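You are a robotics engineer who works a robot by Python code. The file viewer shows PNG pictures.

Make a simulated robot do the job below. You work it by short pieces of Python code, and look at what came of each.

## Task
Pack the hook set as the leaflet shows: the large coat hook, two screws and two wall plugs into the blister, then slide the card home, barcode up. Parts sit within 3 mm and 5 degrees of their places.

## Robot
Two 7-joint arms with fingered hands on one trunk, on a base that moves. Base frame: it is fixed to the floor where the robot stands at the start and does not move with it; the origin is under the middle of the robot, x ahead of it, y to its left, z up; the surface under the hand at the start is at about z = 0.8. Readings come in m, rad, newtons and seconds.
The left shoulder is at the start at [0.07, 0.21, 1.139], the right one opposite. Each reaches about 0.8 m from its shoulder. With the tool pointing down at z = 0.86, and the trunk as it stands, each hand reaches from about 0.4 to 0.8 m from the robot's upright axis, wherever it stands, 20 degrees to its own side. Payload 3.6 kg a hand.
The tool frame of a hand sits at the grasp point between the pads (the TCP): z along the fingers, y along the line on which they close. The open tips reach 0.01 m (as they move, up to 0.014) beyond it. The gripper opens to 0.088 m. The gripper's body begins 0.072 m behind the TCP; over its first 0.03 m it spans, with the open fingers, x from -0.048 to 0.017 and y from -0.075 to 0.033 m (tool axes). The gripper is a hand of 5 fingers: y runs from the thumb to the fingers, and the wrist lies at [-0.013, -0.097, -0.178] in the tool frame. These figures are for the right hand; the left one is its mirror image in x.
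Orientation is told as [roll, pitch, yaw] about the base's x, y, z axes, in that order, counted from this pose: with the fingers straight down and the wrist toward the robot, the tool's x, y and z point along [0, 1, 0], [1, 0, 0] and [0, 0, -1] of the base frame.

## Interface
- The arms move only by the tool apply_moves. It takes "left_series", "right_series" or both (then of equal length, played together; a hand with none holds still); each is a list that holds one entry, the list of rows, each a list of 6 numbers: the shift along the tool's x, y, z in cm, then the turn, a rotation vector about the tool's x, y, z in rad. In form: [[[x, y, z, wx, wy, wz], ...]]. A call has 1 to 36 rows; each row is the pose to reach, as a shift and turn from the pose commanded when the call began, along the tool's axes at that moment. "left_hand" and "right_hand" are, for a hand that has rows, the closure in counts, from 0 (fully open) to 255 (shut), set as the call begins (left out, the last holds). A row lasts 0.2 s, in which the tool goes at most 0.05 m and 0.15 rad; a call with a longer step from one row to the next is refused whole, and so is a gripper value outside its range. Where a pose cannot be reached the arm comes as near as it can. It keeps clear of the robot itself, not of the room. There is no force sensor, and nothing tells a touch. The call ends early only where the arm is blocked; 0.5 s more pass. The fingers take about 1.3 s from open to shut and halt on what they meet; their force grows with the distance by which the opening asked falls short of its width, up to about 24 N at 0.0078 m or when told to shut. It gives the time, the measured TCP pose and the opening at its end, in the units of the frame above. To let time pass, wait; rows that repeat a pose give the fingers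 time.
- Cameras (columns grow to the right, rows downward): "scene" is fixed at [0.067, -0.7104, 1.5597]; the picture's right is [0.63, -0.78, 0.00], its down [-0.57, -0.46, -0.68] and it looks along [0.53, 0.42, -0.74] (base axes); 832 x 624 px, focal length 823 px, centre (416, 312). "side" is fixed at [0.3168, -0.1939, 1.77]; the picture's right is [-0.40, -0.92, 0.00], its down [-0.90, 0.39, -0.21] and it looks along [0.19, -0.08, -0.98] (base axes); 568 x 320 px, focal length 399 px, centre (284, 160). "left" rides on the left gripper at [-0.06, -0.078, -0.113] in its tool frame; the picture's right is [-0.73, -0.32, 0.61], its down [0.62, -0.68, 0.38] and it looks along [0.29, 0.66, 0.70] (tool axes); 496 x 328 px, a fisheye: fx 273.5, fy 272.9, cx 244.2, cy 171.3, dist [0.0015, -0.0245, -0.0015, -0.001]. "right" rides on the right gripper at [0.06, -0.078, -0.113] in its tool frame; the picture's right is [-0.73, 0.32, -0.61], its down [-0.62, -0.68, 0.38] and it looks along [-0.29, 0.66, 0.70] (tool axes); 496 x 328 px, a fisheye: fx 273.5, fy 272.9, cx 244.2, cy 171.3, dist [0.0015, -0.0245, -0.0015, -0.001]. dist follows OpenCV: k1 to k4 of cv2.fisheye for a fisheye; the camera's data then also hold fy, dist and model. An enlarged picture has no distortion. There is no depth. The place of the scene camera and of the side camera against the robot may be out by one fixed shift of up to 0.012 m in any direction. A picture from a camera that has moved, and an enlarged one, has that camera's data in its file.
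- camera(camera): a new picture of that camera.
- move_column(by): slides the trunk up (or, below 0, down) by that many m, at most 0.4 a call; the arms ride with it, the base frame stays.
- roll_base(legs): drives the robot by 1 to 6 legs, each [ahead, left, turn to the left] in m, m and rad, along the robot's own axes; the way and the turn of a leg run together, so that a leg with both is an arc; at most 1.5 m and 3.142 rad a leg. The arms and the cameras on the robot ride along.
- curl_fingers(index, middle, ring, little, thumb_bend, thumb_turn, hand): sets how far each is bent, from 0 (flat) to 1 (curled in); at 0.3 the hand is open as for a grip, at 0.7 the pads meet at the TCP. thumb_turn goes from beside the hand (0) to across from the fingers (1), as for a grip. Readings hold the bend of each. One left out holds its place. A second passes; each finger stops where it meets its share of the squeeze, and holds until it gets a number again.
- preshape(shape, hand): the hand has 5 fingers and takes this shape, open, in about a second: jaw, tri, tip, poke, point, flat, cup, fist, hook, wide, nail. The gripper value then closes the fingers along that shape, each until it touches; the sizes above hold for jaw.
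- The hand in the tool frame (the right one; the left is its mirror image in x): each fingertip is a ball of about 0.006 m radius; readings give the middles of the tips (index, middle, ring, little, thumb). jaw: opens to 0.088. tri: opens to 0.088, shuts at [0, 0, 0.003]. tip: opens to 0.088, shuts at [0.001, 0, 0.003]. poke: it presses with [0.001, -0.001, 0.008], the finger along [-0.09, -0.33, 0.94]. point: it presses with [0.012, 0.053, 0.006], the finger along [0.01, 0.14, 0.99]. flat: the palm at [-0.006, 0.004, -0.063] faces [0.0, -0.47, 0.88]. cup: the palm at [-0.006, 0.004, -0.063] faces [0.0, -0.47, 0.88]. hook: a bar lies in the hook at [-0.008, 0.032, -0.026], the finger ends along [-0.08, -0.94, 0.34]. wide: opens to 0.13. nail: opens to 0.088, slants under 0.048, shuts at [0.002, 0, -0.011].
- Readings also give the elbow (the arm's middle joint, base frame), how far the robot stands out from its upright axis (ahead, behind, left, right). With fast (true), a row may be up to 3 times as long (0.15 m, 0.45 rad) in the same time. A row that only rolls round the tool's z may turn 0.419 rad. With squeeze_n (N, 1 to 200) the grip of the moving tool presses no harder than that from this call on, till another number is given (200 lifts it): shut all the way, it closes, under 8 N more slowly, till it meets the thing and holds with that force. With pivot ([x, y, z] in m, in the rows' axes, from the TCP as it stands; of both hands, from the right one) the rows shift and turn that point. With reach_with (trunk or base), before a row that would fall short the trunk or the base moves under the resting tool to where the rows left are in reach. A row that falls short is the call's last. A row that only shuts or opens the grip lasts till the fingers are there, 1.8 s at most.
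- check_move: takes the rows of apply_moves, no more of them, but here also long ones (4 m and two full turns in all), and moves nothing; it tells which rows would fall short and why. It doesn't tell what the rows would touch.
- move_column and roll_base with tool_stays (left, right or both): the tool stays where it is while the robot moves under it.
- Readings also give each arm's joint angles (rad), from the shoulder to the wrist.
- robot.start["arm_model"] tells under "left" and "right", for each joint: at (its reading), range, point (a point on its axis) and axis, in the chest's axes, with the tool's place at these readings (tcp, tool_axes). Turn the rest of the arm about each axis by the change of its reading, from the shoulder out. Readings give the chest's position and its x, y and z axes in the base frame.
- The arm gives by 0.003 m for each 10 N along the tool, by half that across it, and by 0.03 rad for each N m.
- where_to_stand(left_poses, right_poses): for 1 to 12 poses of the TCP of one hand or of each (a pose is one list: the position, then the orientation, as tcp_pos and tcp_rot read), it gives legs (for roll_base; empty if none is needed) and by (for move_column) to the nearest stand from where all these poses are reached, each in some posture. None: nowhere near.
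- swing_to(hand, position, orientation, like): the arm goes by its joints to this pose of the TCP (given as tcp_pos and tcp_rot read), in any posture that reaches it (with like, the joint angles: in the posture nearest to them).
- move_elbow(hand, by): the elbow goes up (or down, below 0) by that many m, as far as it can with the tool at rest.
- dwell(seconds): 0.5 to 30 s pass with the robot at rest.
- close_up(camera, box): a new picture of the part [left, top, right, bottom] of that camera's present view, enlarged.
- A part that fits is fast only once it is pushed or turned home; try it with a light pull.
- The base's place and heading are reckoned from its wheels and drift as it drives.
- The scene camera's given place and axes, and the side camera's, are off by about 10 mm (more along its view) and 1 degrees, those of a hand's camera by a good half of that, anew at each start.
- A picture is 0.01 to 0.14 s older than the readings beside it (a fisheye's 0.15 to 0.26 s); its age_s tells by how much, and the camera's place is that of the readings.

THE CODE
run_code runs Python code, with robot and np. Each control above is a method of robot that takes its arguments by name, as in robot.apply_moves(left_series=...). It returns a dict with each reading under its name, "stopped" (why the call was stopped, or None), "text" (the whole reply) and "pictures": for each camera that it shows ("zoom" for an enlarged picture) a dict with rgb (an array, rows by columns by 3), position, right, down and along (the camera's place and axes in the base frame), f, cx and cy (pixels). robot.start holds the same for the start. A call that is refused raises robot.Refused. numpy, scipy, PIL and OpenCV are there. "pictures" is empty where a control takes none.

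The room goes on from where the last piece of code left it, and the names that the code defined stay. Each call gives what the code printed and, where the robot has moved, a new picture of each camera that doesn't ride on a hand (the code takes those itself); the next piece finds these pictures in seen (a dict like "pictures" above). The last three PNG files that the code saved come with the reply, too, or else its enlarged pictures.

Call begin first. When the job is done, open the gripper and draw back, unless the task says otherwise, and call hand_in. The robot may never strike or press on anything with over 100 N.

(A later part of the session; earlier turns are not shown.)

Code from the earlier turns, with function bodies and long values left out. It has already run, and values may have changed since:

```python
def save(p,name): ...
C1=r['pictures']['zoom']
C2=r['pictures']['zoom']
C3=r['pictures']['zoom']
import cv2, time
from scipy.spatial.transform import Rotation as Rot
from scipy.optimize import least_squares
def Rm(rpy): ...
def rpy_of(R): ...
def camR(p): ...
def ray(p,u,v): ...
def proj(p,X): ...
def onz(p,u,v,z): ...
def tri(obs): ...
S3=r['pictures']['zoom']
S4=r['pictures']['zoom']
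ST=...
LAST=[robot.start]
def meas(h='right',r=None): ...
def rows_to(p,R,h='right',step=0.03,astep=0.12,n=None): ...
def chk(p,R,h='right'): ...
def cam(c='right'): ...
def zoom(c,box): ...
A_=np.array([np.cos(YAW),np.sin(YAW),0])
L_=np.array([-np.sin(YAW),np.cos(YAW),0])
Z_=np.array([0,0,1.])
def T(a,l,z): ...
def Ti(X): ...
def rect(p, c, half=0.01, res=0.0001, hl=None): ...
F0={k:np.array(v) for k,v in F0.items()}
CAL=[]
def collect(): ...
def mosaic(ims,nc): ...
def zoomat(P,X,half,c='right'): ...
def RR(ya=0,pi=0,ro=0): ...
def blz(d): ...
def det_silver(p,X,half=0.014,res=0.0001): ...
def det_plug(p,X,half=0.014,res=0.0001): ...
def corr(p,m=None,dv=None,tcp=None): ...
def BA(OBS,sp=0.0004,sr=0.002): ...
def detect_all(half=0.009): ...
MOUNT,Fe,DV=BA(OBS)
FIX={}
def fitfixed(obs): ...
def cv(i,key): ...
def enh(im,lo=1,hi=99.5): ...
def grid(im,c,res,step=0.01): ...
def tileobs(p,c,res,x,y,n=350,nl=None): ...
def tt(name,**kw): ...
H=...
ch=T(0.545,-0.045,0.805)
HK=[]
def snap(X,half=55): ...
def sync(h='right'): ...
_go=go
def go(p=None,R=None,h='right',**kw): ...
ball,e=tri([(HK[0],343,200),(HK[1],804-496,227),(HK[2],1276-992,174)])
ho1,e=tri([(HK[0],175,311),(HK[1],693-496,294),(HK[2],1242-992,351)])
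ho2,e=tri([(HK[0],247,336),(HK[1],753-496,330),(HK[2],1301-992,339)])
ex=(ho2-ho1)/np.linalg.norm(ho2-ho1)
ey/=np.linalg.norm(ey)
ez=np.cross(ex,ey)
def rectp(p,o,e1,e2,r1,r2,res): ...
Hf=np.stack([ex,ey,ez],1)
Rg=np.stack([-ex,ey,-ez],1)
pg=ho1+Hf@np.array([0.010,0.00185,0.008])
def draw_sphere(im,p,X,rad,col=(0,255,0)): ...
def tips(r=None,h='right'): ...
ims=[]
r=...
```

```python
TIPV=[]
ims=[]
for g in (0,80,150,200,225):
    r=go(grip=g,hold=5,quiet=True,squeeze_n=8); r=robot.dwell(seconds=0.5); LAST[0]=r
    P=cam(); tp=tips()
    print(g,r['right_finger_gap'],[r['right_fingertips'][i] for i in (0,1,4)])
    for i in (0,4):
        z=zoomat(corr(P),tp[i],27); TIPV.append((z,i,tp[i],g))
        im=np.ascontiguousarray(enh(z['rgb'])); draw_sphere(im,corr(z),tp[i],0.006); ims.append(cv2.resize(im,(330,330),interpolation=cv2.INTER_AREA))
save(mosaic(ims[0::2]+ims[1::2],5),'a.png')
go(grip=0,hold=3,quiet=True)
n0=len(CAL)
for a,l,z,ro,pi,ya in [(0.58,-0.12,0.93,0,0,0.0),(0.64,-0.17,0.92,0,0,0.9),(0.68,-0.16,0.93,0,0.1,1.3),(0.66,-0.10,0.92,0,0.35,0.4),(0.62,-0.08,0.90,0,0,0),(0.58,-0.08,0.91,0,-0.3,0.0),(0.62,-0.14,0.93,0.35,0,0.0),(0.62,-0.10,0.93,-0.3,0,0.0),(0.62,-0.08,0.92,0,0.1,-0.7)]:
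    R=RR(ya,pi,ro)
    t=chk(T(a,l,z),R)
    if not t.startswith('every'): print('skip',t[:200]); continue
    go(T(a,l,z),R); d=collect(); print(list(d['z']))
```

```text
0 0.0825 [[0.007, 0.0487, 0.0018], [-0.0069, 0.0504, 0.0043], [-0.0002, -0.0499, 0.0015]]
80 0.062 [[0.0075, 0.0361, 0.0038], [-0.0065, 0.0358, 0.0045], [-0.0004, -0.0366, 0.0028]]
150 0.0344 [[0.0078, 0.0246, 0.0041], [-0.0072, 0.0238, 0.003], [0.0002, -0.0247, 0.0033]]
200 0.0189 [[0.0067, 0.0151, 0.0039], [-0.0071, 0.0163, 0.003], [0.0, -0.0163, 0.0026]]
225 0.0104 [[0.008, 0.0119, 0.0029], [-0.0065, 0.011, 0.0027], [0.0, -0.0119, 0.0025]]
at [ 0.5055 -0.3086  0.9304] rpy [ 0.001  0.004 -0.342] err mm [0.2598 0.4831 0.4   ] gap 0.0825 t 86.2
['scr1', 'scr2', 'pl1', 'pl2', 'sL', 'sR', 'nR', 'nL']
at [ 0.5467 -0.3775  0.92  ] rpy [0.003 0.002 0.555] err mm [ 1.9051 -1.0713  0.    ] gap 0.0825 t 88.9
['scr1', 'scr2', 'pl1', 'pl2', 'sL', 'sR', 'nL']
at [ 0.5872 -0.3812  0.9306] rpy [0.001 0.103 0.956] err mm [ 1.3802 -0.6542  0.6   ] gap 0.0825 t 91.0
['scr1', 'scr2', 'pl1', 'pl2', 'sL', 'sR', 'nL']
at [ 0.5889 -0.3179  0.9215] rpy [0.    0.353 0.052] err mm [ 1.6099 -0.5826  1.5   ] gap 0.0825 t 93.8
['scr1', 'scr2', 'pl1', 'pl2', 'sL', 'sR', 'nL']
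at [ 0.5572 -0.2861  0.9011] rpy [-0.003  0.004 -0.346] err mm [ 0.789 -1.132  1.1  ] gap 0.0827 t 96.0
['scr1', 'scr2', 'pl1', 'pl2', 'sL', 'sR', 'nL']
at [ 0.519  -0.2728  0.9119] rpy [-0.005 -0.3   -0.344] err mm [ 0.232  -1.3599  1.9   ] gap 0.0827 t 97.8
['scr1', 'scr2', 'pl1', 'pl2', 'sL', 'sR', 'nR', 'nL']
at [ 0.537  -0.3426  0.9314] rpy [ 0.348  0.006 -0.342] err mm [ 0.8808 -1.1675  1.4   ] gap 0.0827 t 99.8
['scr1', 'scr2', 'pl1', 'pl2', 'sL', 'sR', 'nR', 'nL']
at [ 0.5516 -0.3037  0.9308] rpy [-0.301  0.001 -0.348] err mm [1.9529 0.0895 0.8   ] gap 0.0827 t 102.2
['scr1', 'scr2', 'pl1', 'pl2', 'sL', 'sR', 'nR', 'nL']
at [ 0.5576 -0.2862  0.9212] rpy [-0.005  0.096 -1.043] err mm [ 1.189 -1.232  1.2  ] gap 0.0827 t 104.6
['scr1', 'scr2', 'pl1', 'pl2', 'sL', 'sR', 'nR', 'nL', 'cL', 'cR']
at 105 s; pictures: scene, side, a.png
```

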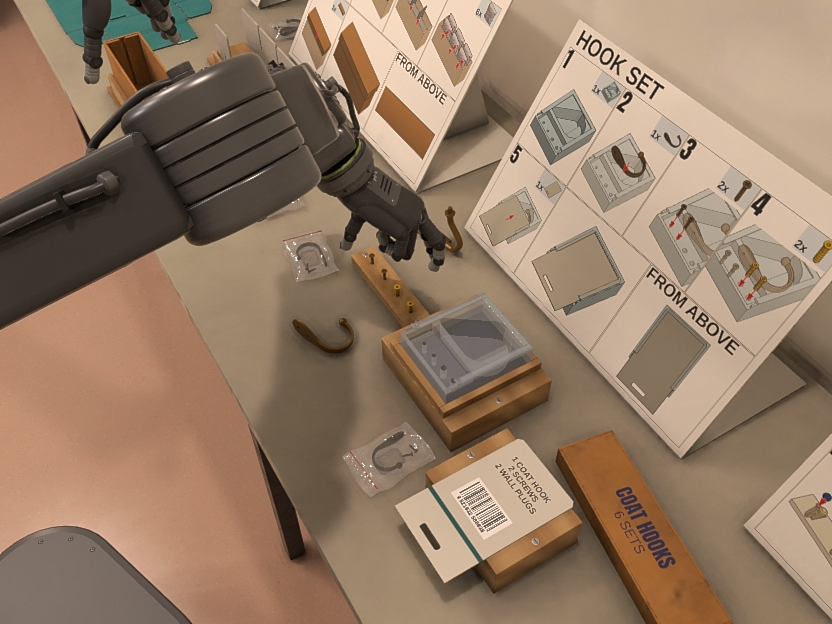

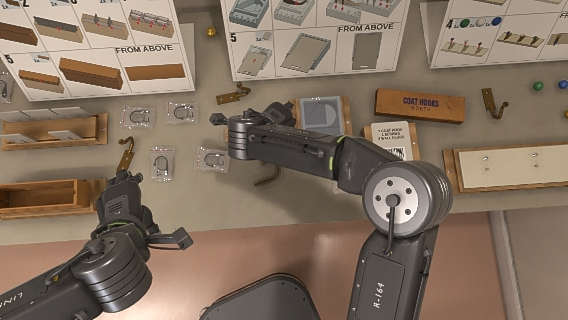

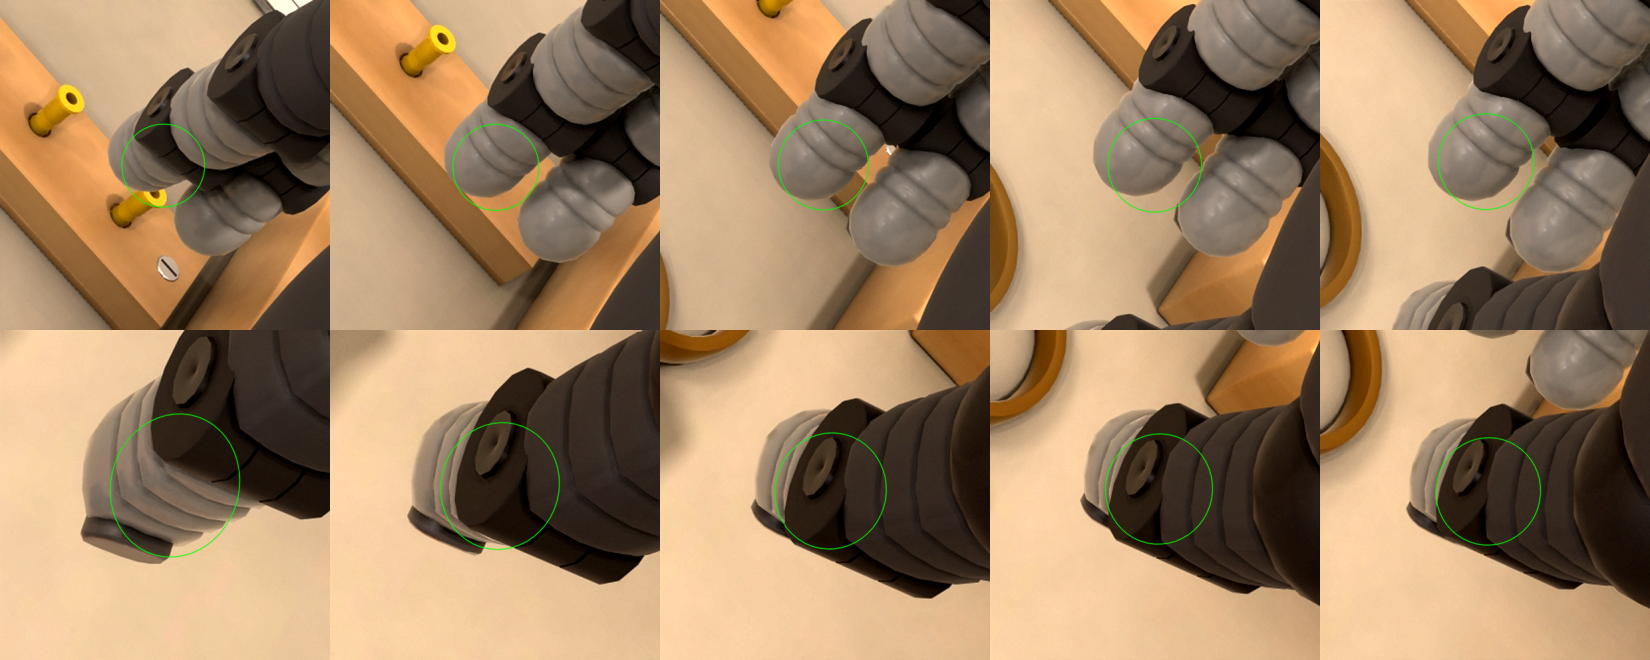

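```python
OBS,ims=detect_all(); print(len(OBS))
OLD=(MOUNT.copy(),dict(F0),DV.copy())
MOUNT,Fe,DV=BA(OBS,sp=0.0004,sr=0.0015)
print(np.round(DV*1000,1))
ims=[]
for z,i,X,g in TIPV:
    im=np.ascontiguousarray(enh(z['rgb'])); draw_sphere(im,corr(z),X,0.006); ims.append(cv2.resize(im,(330,330),interpolation=cv2.INTER_AREA))
save(mosaic(ims[0::2]+ims[1::2],5),'a.png')
zs=corr(zoomat(corr(seen['scene'],FIX['scene']),meas()[0],70,'scene'),FIX['scene']); im=np.ascontiguousarray(enh(zs['rgb']))
for X in tips(): draw_sphere(im,zs,X,0.006)
save(im,'b.png')
```

```text
94
mount [ 0.0038  0.0074  0.0003  0.0043 -0.0088  0.0046] sd [0.0006 0.0005 0.0006 0.0017 0.0015 0.0013]
rms 0.3200977891508072 max 1.0172886720067407
cL [ 0.5809 -0.3089  0.8435] [0.3747 0.3785 0.7227]
cR [ 0.5809 -0.4185  0.8427] [0.5145 0.6097 1.0608]
nL [ 0.6464 -0.1316  0.8381] [0.2518 0.2906 0.6226]
nR [ 0.6456 -0.2659  0.8385] [0.3497 0.3436 0.7511]
pl1 [ 0.6424 -0.0545  0.8258] [0.2675 0.2924 0.6355]
pl2 [ 0.6422 -0.0866  0.8258] [0.2549 0.2883 0.6253]
sL [0.6428 0.0288 0.8117] [0.3514 0.3438 0.7031]
sR [ 0.6421 -0.1056  0.8119] [0.2573 0.2903 0.6296]
dv rms 0.4659442137729849 0.000737790612833215
[[-0.1  0.4  0.9  1.7 -0.4  0.6]
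 [-0.4 -0.6 -1.1 -0.9  0.7 -1.2]
 [ 0.5 -0.1 -0.3 -0.5 -0.1  1.1]
 [-0.8 -0.7 -0.3 -0.7  1.1 -0.7]
 [-0.   0.7 -0.6  0.1  1.   1.4]
 [ 0.1  0.6 -0.3  0.4  0.1  0.4]
 [ 0.1  0.3 -0.   0.  -0.1  0.4]
 [ 0.3  0.4  0.1  0.7 -0.6 -1.3]
 [ 0.1 -0.7  0.2 -0.8 -0.7 -1.1]
 [-0.4 -0.1 -0.3 -0.4  1.1 -0.2]
 [-0.2  0.   0.2  0.1  0.1  1.2]
 [ 0.7 -0.3  0.3 -0.5 -1.  -0.5]
 [-0.   0.1 -0.1 -0.3  0.2  0.5]
 [ 0.1 -0.1  0.1  0.  -0.2  0.5]
 [-0.1  0.2 -0.3  0.1  0.1 -0.6]
 [ 0.1 -0.1  0.1 -0.2 -0.1  0. ]
 [-0.6 -1.3  0.1 -1.1  0.7 -0.3]
 [ 0.5  0.   0.9  1.5 -1.6 -1.1]
 [ 0.8  0.4  0.2  0.6 -0.8  0.2]
 [-1.2  0.2  0.2  0.2  0.7 -0.1]]
at 105 s; pictures: a.png, b.png
```

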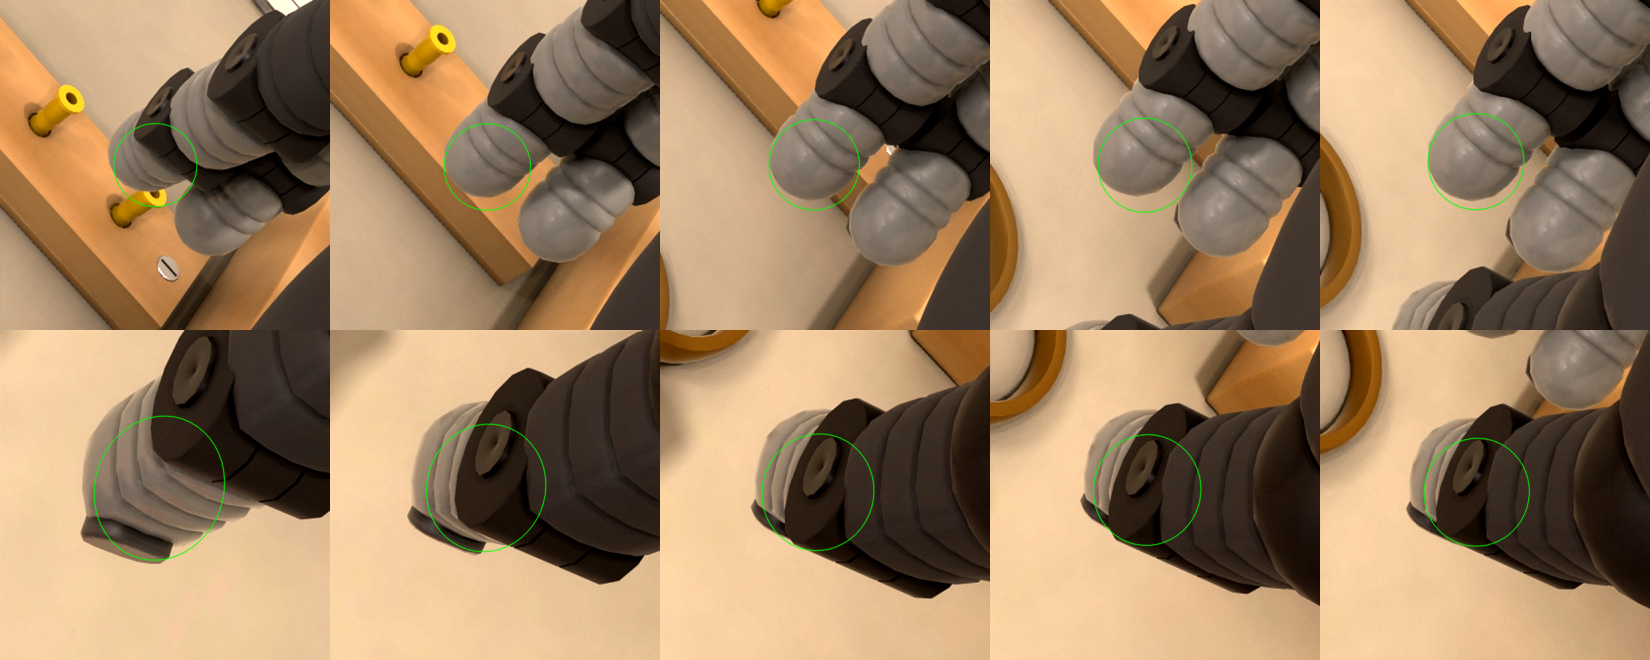

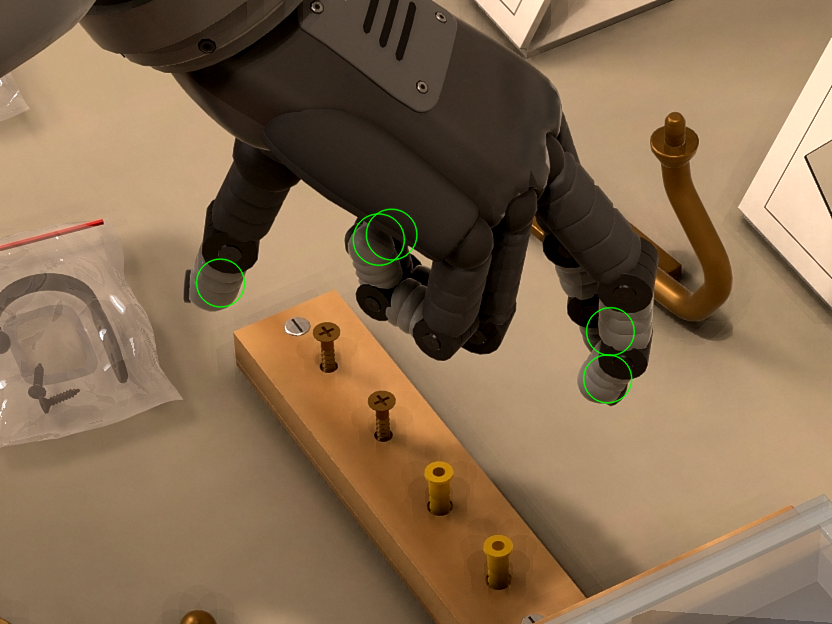

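```python
shift=np.mean([Fe[k]-F0[k] for k in ('nL','nR')],0); print(Ti(shift)*1000)
F0.update(Fe); F0['scr1']=Fe['pl1']+T(0.0004,0.064,0); F0['scr2']=Fe['pl1']+T(0.0002,0.032,0)
FIX['scene']=fitfixed([(C3,'pl1',(635,243.5)),(C3,'pl2',(704,330)),(C3,'sL',(470,74)),(C1,'nR',(579,577)),(C1,'pl1',(90,33)),(C1,'pl2',(154,112)),(C2,'cL',(351,121)),(C2,'cR',(574,420))])
FIX['side']=fitfixed([(S3,'nL',(149,162)),(S3,'nR',(401,145)),(S3,'sR',(101,187)),(S3,'pl2',(65,183)),(S4,'sL',(128,66)),(S4,'sR',(376,50)),(S4,'pl1',(281,49)),(S4,'pl2',(340,45))])
H=[h+shift for h in H]; ball=ball+shift; ho1=ho1+shift; ho2=ho2+shift; pg=pg+shift
go(T(0.56,-0.08,0.92),RR(0,0),grip=185)
print(chk(pg+ez*0.03,Rg))
go(pg+ez*0.07,Rg); go(pg+ez*0.03,Rg)
z=snap(ho2,70); im=np.ascontiguousarray(enh(z['rgb']))
draw_sphere(im,z,ball,0.005); draw_sphere(im,z,ho1,0.002); draw_sphere(im,z,ho2,0.002)
for i in (0,1,4): draw_sphere(im,z,tips()[i]-ez*0.03,0.006,(255,0,0))
save(im,'a.png')
```

```text
[ 0.6125 -0.9756 -0.0987]
[ 0.0099  0.0017 -0.012  -0.0227 -0.0057 -0.0002] [ 0.2  0.1  0.1 -0.  -0.1 -0.3 -0.8  0.5  0.3 -0.1 -0.   0.4 -0.4 -1.   0.8  0.4]
[ 0.007  -0.0028  0.0035  0.0017  0.0077  0.0066] [ 0.5 -0.1  0.   0.4 -0.1  0.1  1.  -1.1  0.4  0.7 -1.  -0.1 -0.9 -0.   0.   0.1]
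at [ 0.5003 -0.2665  0.921 ] rpy [ 0.002  0.003 -0.346] err mm [ 0.3535 -1.8238  1.    ] gap 0.024 t 107.0
every row is in reach
right fingertips at the last pose, as now bent (base frame): [[0.494, -0.219, 0.846], [0.493, -0.232, 0.843], [0.473, -0.254, 0.893], [0.472, -0.263, 0.896], [0.457, -0.224, 0.848]]
at [ 0.4787 -0.2311  0.8897] rpy [ 0.164  0.093 -0.051] err mm [0.1629 0.0621 1.9257] gap 0.0239 t 108.1
at [ 0.4768 -0.2247  0.8494] rpy [ 0.167  0.097 -0.053] err mm [ 1.6199 -0.3232  0.9028] gap 0.0239 t 109.1
at 110 s; pictures: scene, side, a.png
```

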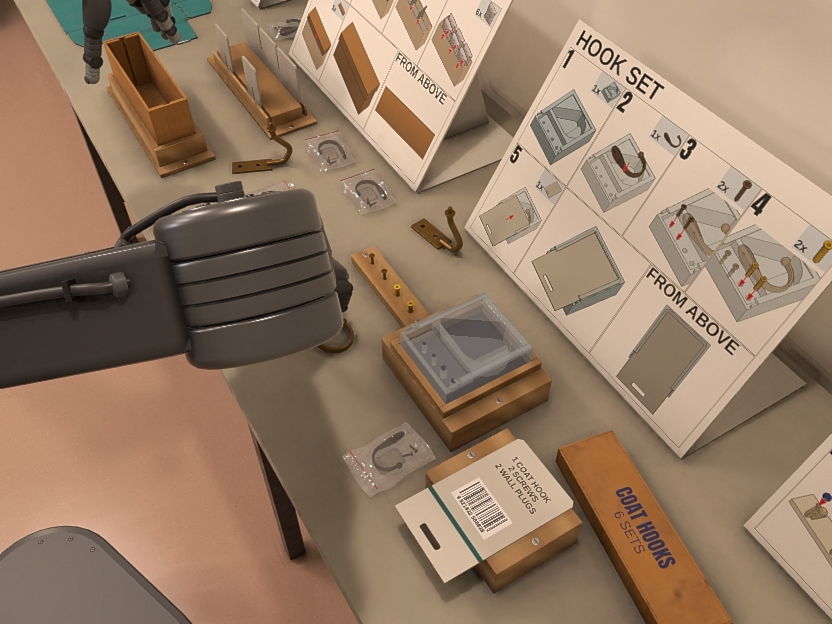

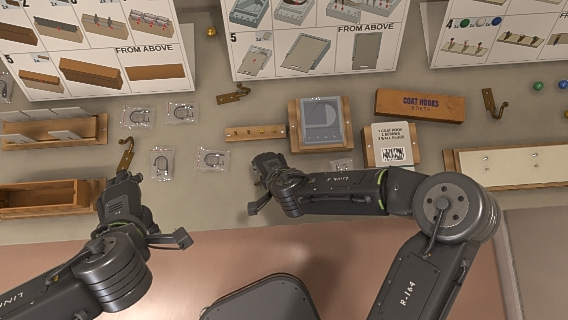

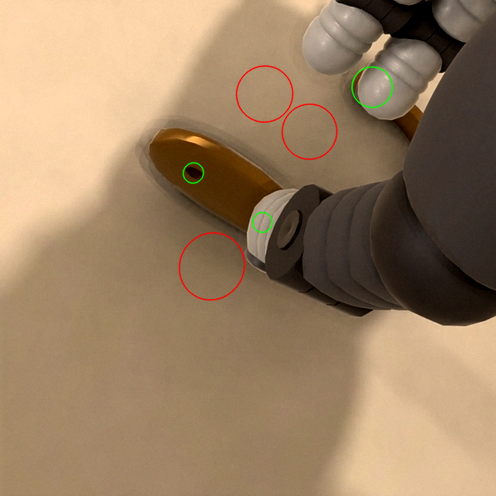

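```python
ST['right']['p']=ST['right']['p']+np.array([0.001,-0.0007,0.001])
go(pg,Rg,step=0.01)
z1=snap(ho2,60)
r=go(grip=255,hold=8,squeeze_n=7)
print(r['right_fingertips'],r['right_bend'])
z2=snap(ho2,60)
save(mosaic([enh(z1['rgb']),enh(z2['rgb'])],2),'a.png')
```

```text
at [ 0.4715 -0.2178  0.8191] rpy [ 0.166  0.097 -0.053] err mm [-1.1623  1.4878  0.0606] gap 0.0239 t 110.8
at [ 0.4714 -0.2178  0.8191] rpy [ 0.166  0.097 -0.053] err mm [-1.2623  1.4878  0.0606] gap 0.0 t 114.3
[[0.0083, 0.0024, 0.004], [-0.0066, 0.0026, 0.0044], [-0.0203, -0.0047, -0.055], [-0.0305, -0.0057, -0.0596], [-0.0001, -0.0083, 0.0034]] [0.7, 0.7, 1.0, 1.0, 0.7, 1.0]
at 115 s; pictures: scene, side, a.png
```

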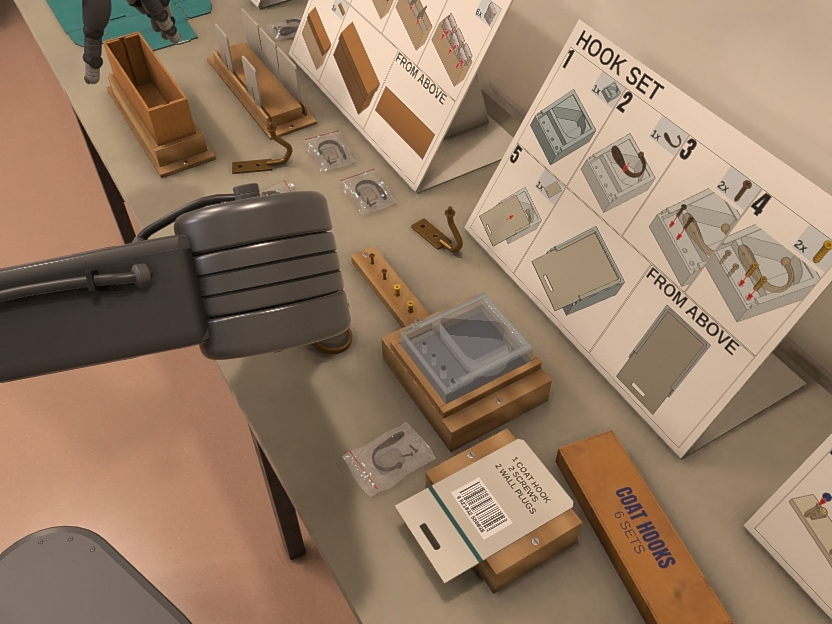

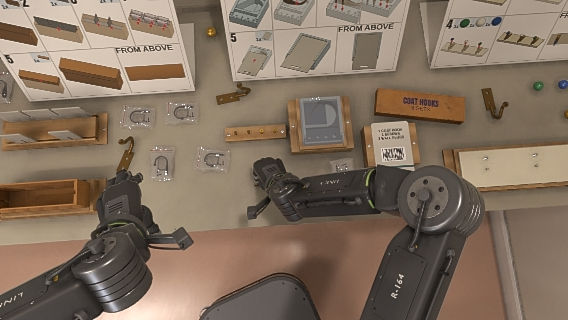

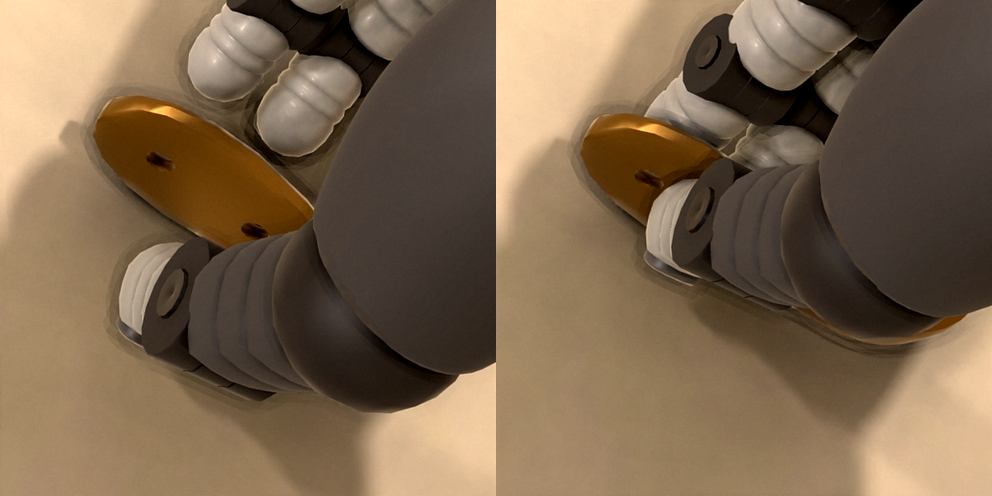

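```python
r=go(pg+Z_*0.02,Rg,step=0.005); print(r['right_fingertips'])
z1=snap(meas()[0],70)
r=go(pg+Z_*0.10,Rg,step=0.015)
r=go(T(0.60,-0.13,0.92),RR(0,0),step=0.02,astep=0.06)
r=go(T(0.643,-0.183,0.91),RR(0,0),step=0.02); print(r['right_fingertips'])
z2=snap(meas()[0],70)
save(mosaic([enh(z1['rgb']),enh(z2['rgb'])],2),'a.png')
def fz(c,X,half):
    P=corr(cam(c),FIX[c]); return corr(zoomat(P,X,half,c),FIX[c])
zs=fz('scene',meas()[0]-Z_*0.015,70); save(enh(zs['rgb']),'b.png')
zd=fz('side',meas()[0],35); save(enh(zd['rgb']),'c.png')
```

```text
at [ 0.4725 -0.2194  0.8385] rpy [ 0.167  0.097 -0.053] err mm [-0.1623 -0.1122 -0.5394] gap 0.0 t 116.3
[[0.0083, 0.0024, 0.004], [-0.0059, 0.0034, 0.0035], [-0.0217, -0.0045, -0.0547], [-0.0305, -0.0057, -0.0596], [0.0008, -0.0076, 0.0029]]
at [ 0.4724 -0.2184  0.9182] rpy [ 0.167  0.097 -0.053] err mm [-0.2623  0.8878 -0.8394] gap 0.0 t 118.6
at [ 0.5221 -0.3249  0.9187] rpy [ 0.     0.004 -0.348] err mm [ 1.4203  0.3578 -1.3   ] gap 0.0 t 120.4
at [ 0.5427 -0.3887  0.9092] rpy [ 0.     0.004 -0.348] err mm [-0.5215  0.9773 -0.8   ] gap 0.0 t 121.7
[[0.0077, 0.0022, 0.002], [-0.0059, 0.0034, 0.0035], [-0.0217, -0.0045, -0.0547], [-0.0305, -0.0057, -0.0596], [0.0, -0.008, 0.0036]]
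at 122 s; pictures: scene, side, a.png, b.png, c.png
```

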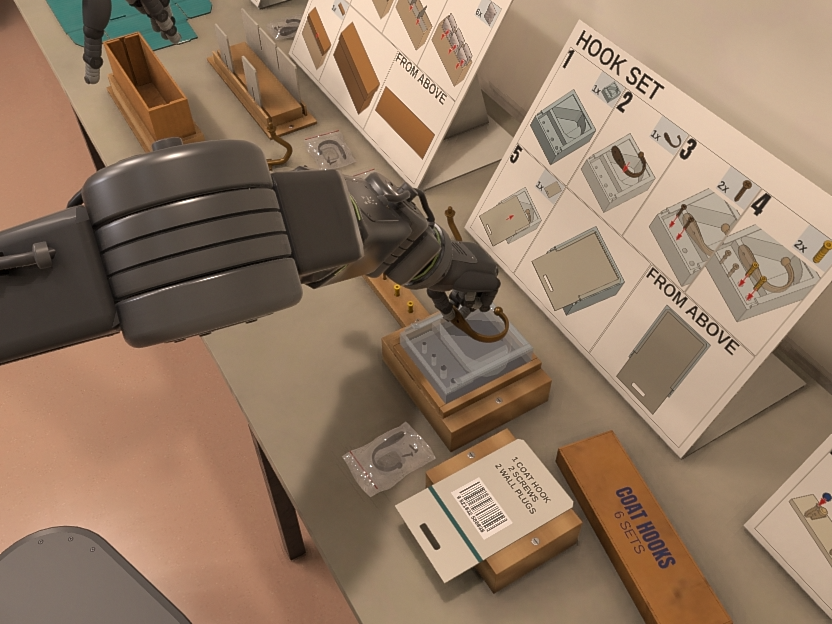

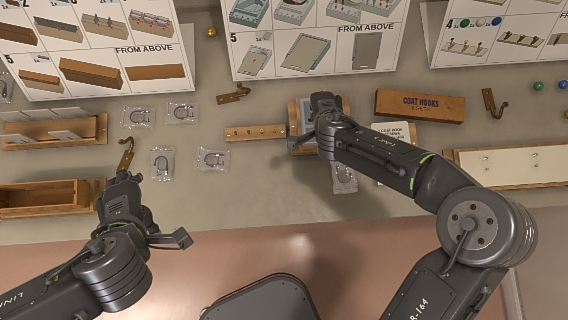

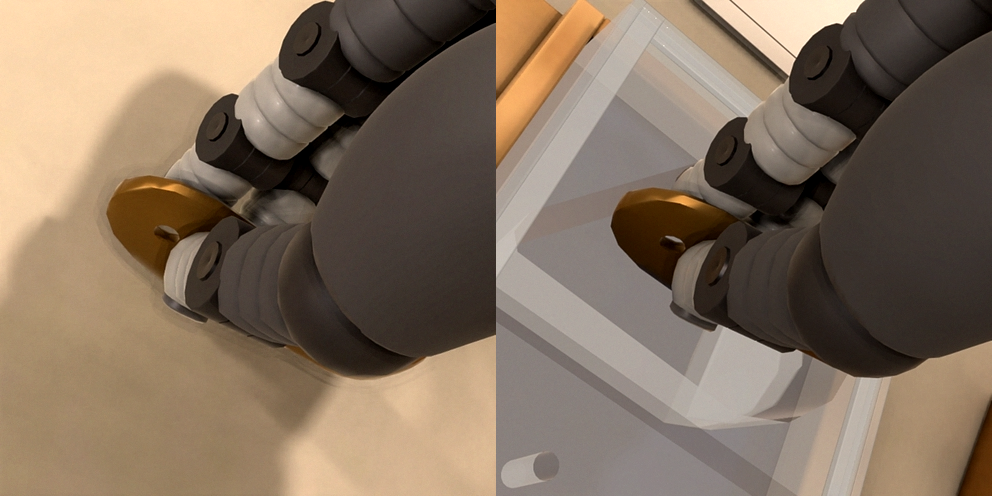

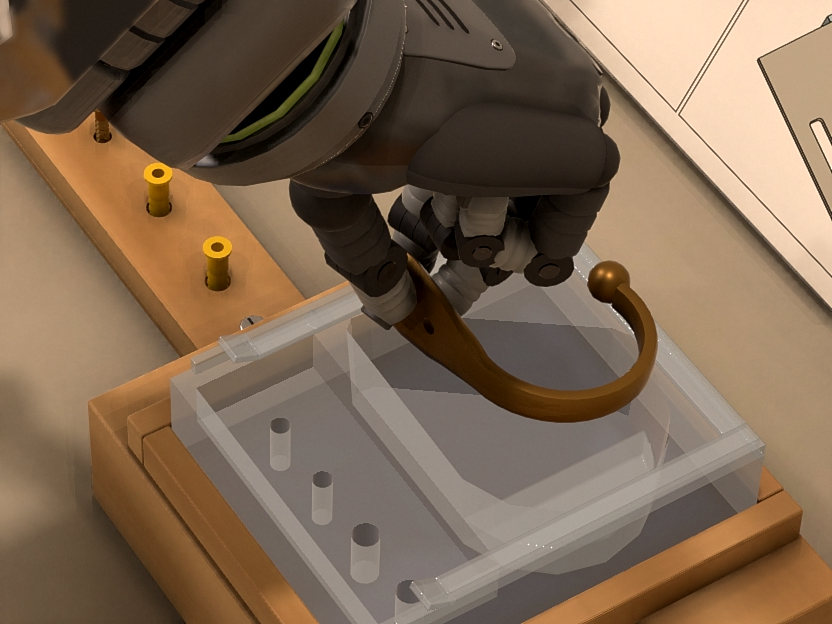

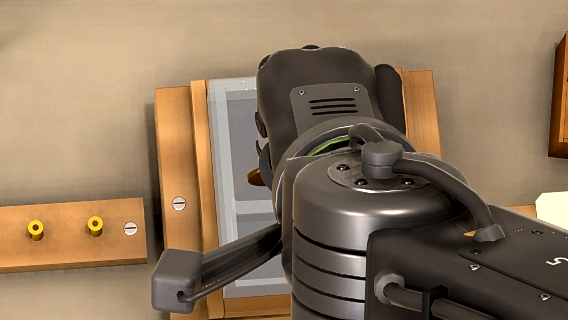

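```python
poseA=meas(); zsA=zs; z2A=z2
r=go(T(0.643,-0.183,0.915),RR(-0.5,0),step=0.02,astep=0.06)
z2B=snap(meas()[0],70); poseB=meas()
zsB=fz('scene',meas()[0]-Z_*0.015,70); save(enh(zsB['rgb']),'b.png')
zdB=fz('side',meas()[0],35); save(enh(zdB['rgb']),'c.png')
save(mosaic([enh(z2A['rgb']),enh(z2B['rgb'])],2),'a.png')
```

```text
at [ 0.5433 -0.3892  0.9156] rpy [ 0.002  0.004 -0.846] err mm [0.0785 0.4773 0.6   ] gap 0.0 t 124.4
at 125 s; pictures: scene, side, b.png, c.png, a.png
```

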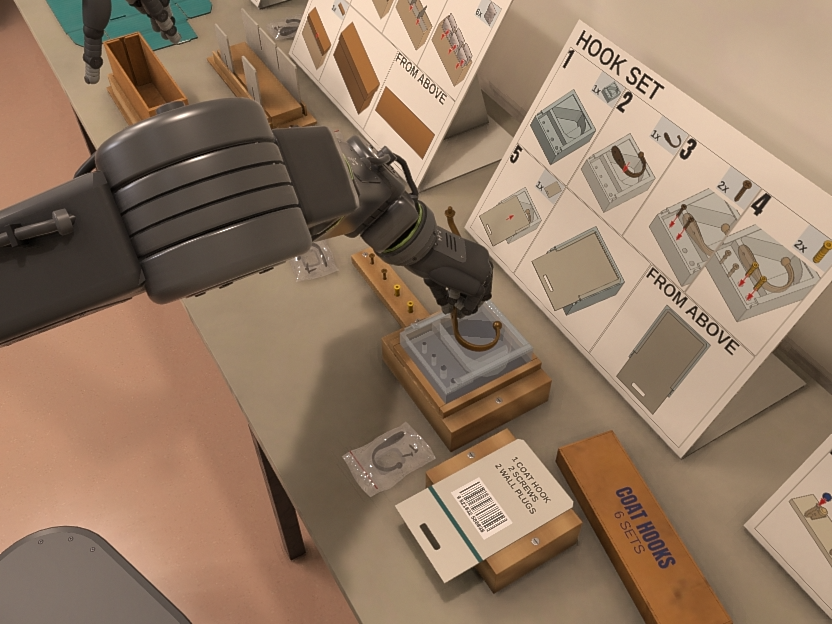

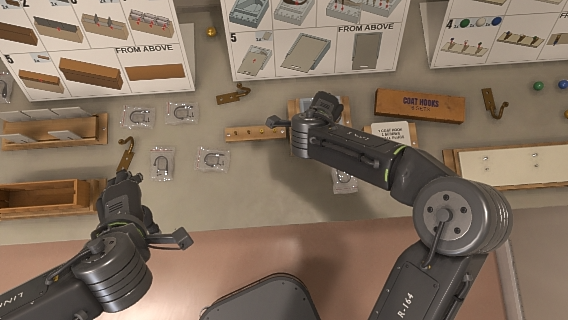

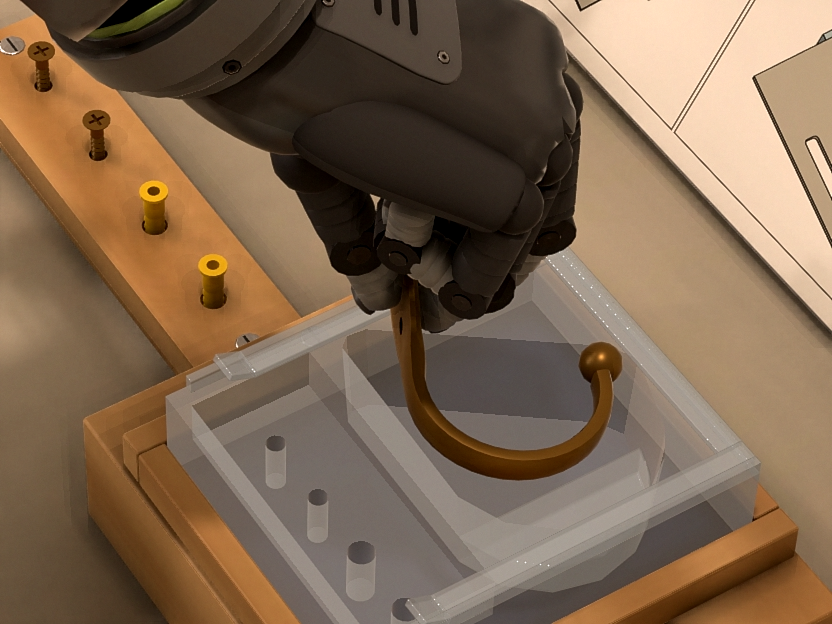

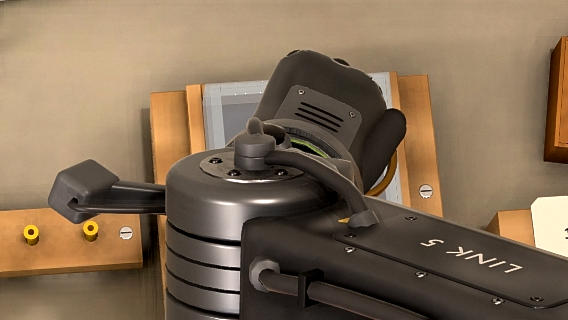

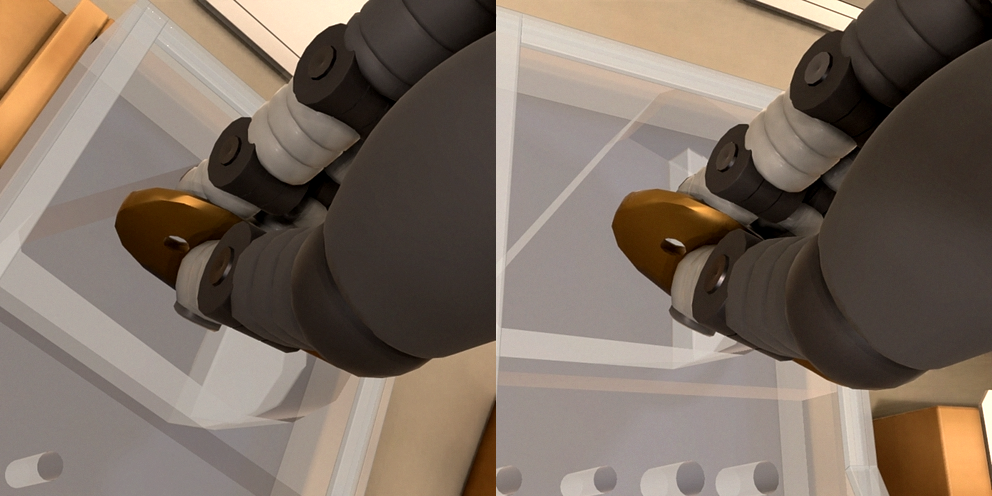

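```python
th=np.linspace(-np.pi/2,np.pi/2+0.1,200)
CURVE=np.vstack([np.stack([np.linspace(-0.01,0.0375,60),np.full(60,0.00185),np.zeros(60)],1),np.stack([0.0375+0.023*np.cos(th),0.0248+0.023*np.sin(th),0*th],1)])
HB=np.array([0.0295,0.0469,0]); H1=np.zeros(3); H2=np.array([0.0182,0,0])
Rh0=np.diag([-1.,1,-1]); th0=np.array([0.010,-0.0045,0.008])
def hookW(x,pose,pts):
    Rh=Rot.from_rotvec(x[3:]).as_matrix()@Rh0
    return pose[0]+(np.atleast_2d(pts)@Rh.T+th0+x[:3])@pose[1].T
po=[(zsA,poseA,H2,(428,326)),(zsA,poseA,HB,(608,281)),(zsB,poseB,H2,(402,326)),(zsB,poseB,HB,(601,362)),(z2A,poseA,H1,(177,244))]
co=[(zsA,poseA,uv) for uv in [(560,407),(644,350),(490,378)]]+[(zsB,poseB,uv) for uv in [(520,466),(594,428),(428,420)]]
def f(x):
    r=[]
    for p,ps,X,uv in po:
        W=hookW(x,ps,X); r+=list((proj(p,W)[0]-uv)/p['f']*np.linalg.norm(W[0]-p['position'])*1000)
    for p,ps,uv in co:
        r.append(np.min(np.linalg.norm(proj(p,hookW(x,ps,CURVE))-uv,axis=1))/p['f']*850*0.7)
    return np.array(r+list(x[:3]/0.01)+list(x[3:]/0.5))
s=least_squares(f,np.zeros(6),x_scale=0.001); xh=s.x; print(xh,np.round(s.fun,2))
ims=[]
for p,ps in ((zsA,poseA),(zsB,poseB)):
    im=np.ascontiguousarray(enh(p['rgb'])); cv2.polylines(im,[proj(p,hookW(xh,ps,CURVE)).astype(np.int32)],False,(0,255,0)); draw_sphere(im,p,hookW(xh,ps,HB)[0],0.005); ims.append(im)
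save(mosaic(ims,2),'a.png')
Rh=Rot.from_rotvec(xh[3:]).as_matrix()@Rh0; thh=th0+xh[:3]; print(Rh,thh)
```

```text
[-0.0021 -0.0009 -0.0004  0.0836  0.008  -0.0418] [-0.61 -0.03  0.2   1.12 -0.08 -0.63  0.27 -1.07 -0.06  0.33  0.77  1.26  0.96  0.78  0.97  0.8  -0.21 -0.09 -0.04  0.17  0.02 -0.08]
[[-0.9991  0.0421 -0.0062]
 [ 0.0415  0.9956  0.0837]
 [ 0.0097  0.0833 -0.9965]] [ 0.0079 -0.0054  0.0076]
at 125 s; pictures: a.png
```

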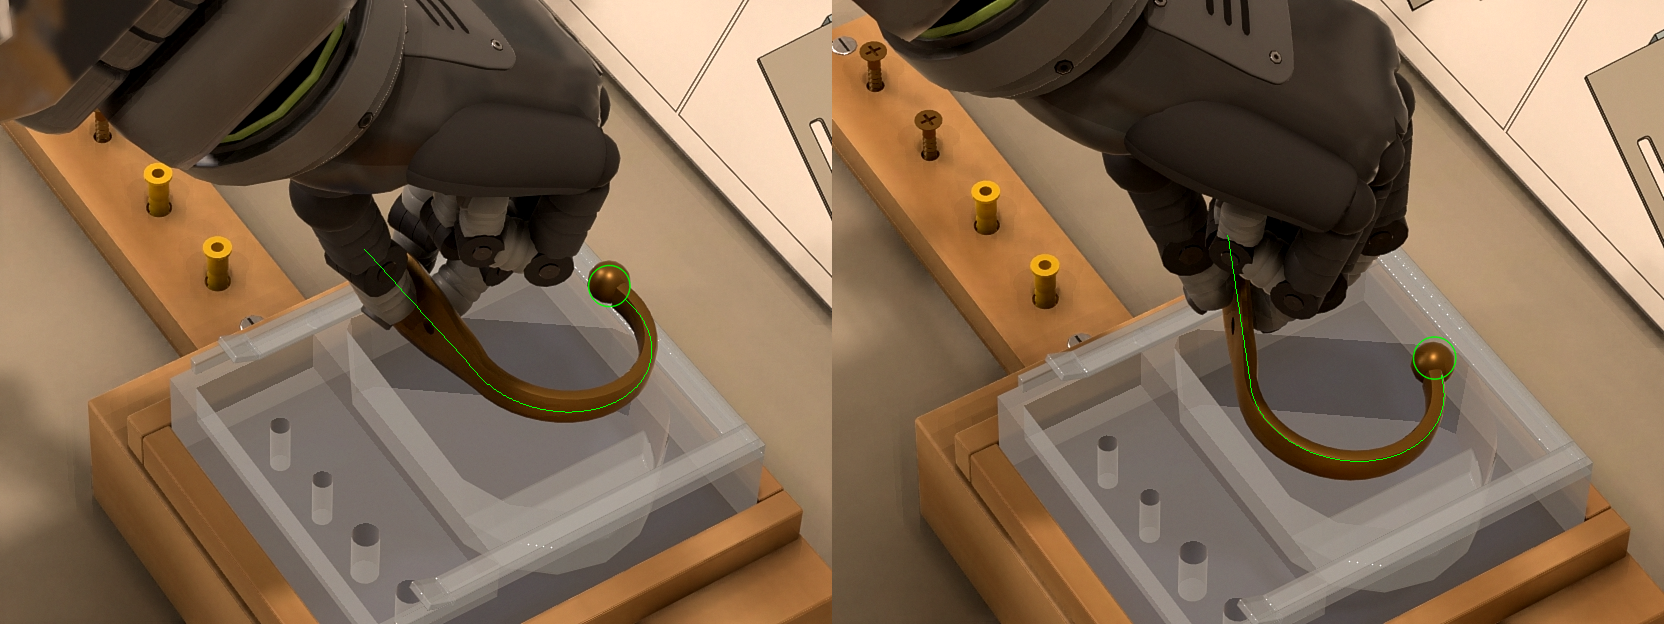

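```python
Rp=RR(-0.047,0)
o_t=T(0.6402,-0.1725,0.0)
def tcp_for(z):
    p=o_t-Rp@thh; p[2]=z; return p
print(Ti(tcp_for(0.88)))
go(tcp_for(0.91),Rp,step=0.02,astep=0.06)
go(tcp_for(0.892),Rp,step=0.005)
z2=snap(meas()[0],70); zs=fz('scene',meas()[0]-Z_*0.015,70); ps=meas()
im=np.ascontiguousarray(enh(zs['rgb'])); cv2.polylines(im,[proj(zs,hookW(xh,ps,CURVE)).astype(np.int32)],False,(0,255,0)); draw_sphere(im,zs,hookW(xh,ps,HB)[0],0.005)
low=hookW(xh,ps,CURVE); low[:,2]=0.8403; cv2.polylines(im,[proj(zs,low).astype(np.int32)],False,(255,0,0))
save(im,'a.png')
im=np.ascontiguousarray(enh(z2['rgb'])); cv2.polylines(im,[proj(z2,low).astype(np.int32)],False,(255,0,0)); draw_sphere(im,z2,hookW(xh,ps,H1)[0],0.002); save(im,'b.png')
print(Ti(hookW(xh,ps,[H1,H2,HB,[0.0625,0.025,0],[-0.0105,0.002,0]]))*1000)
```

```text
[ 0.6452 -0.1806  0.88  ]
at [ 0.546  -0.3873  0.9093] rpy [ 0.003 -0.003 -0.395] err mm [-0.1195  0.8829 -0.7   ] gap 0.0 t 127.1
at [ 0.5455 -0.3883  0.8922] rpy [ 0.003 -0.001 -0.396] err mm [-0.6195 -0.1171  0.2   ] gap 0.0 t 128.3
[[ 639.6978 -172.7774  884.6508]
 [ 639.5245 -190.9751  884.4197]
 [ 686.1565 -202.6698  880.4201]
 [ 664.0172 -235.4807  881.8017]
 [ 641.7909 -162.2956  884.6197]]
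at 129 s; pictures: scene, side, a.png, b.png
```

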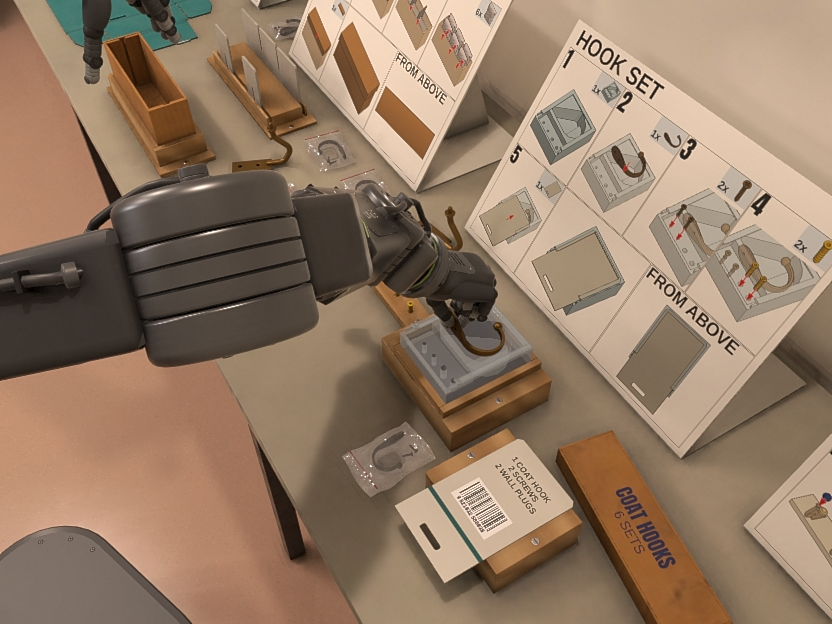

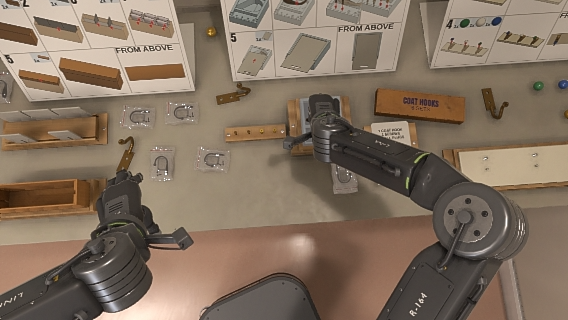

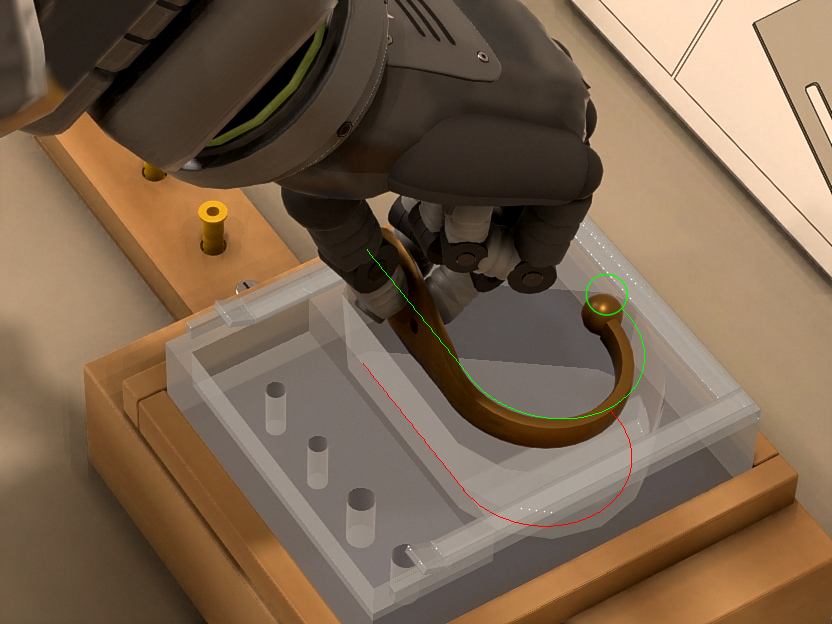

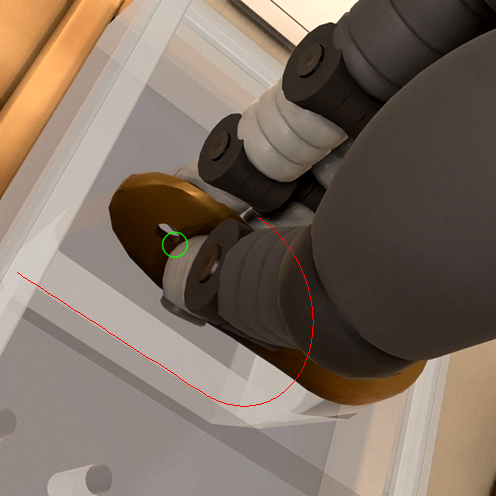

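```python
def fit_hook(po_,co_,x0):
    global po,co
    po,co=po_,co_
    def ff(x):
        r=list(f(x)[:-6]); return np.array(r+list((x[:3]-x0[:3])/0.002)+list((x[3:]-x0[3:])/np.array([0.06,0.3,0.03])))
    s=least_squares(ff,x0,x_scale=0.001); print(s.x,np.round(s.fun,2)); return s.x
xh2=fit_hook([(zs,ps,H2,(414,326)),(zs,ps,HB,(602,313)),(z2,ps,H1,(170,233))],[(zs,ps,uv) for uv in [(540,434),(624,385),(480,406)]],xh)
print(Ti(hookW(xh2,ps,[H1,H2,HB,[0.0625,0.025,0],[0.0625,0.025,0.004],[-0.0105,0.002,0],[0.005,0.002,-0.0115]]))*1000)
```

```text
[-0.0005 -0.0006 -0.0011  0.1493  0.128  -0.0055] [ 0.57  0.51 -0.86 -0.77 -0.06  0.45  0.21  1.19  0.16  0.82  0.15 -0.32  1.09  0.4   1.21]
[[ 640.0816 -171.1473  885.2902]
 [ 639.0912 -189.1642  882.9132]
 [ 684.8385 -201.9901  874.5476]
 [ 661.3938 -233.8925  873.4547]
 [ 661.9573 -234.4409  877.3767]
 [ 642.6301 -160.8228  886.3678]
 [ 640.1667 -174.5902  873.0678]]
at 129 s; pictures: none, as the robot has not moved
```

```python
Rp=RR(-0.032,0); pp=tcp_for(0.892)+T(0.0008,-0.0008,0)
pp=ST['right']['p']+T(0.0008,-0.0008,0); go(pp,Rp,quiet=True)
pp[2]=0.8800; r=go(pp,Rp,step=0.004); print(r['right_fingertips'])
z2=snap(meas()[0],70); zs=fz('scene',meas()[0]-Z_*0.015,70); ps=meas()
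im=np.ascontiguousarray(enh(zs['rgb'])); cv2.polylines(im,[proj(zs,hookW(xh2,ps,CURVE)).astype(np.int32)],False,(0,255,0)); draw_sphere(im,zs,hookW(xh2,ps,HB)[0],0.005)
save(im,'a.png')
im=np.ascontiguousarray(enh(z2['rgb'])); draw_sphere(im,z2,hookW(xh2,ps,H1)[0],0.002); save(im,'b.png')
```

```text
at [ 0.546  -0.3894  0.8806] rpy [-0.002  0.006 -0.378] err mm [-0.6018 -0.1937  0.6   ] gap 0.0 t 130.8
[[0.0071, 0.0018, 0.0034], [-0.0071, 0.0028, 0.0044], [-0.0217, -0.0045, -0.0547], [-0.0305, -0.0057, -0.0596], [-0.0001, -0.008, 0.0027]]
at 131 s; pictures: scene, side, a.png, b.png
```

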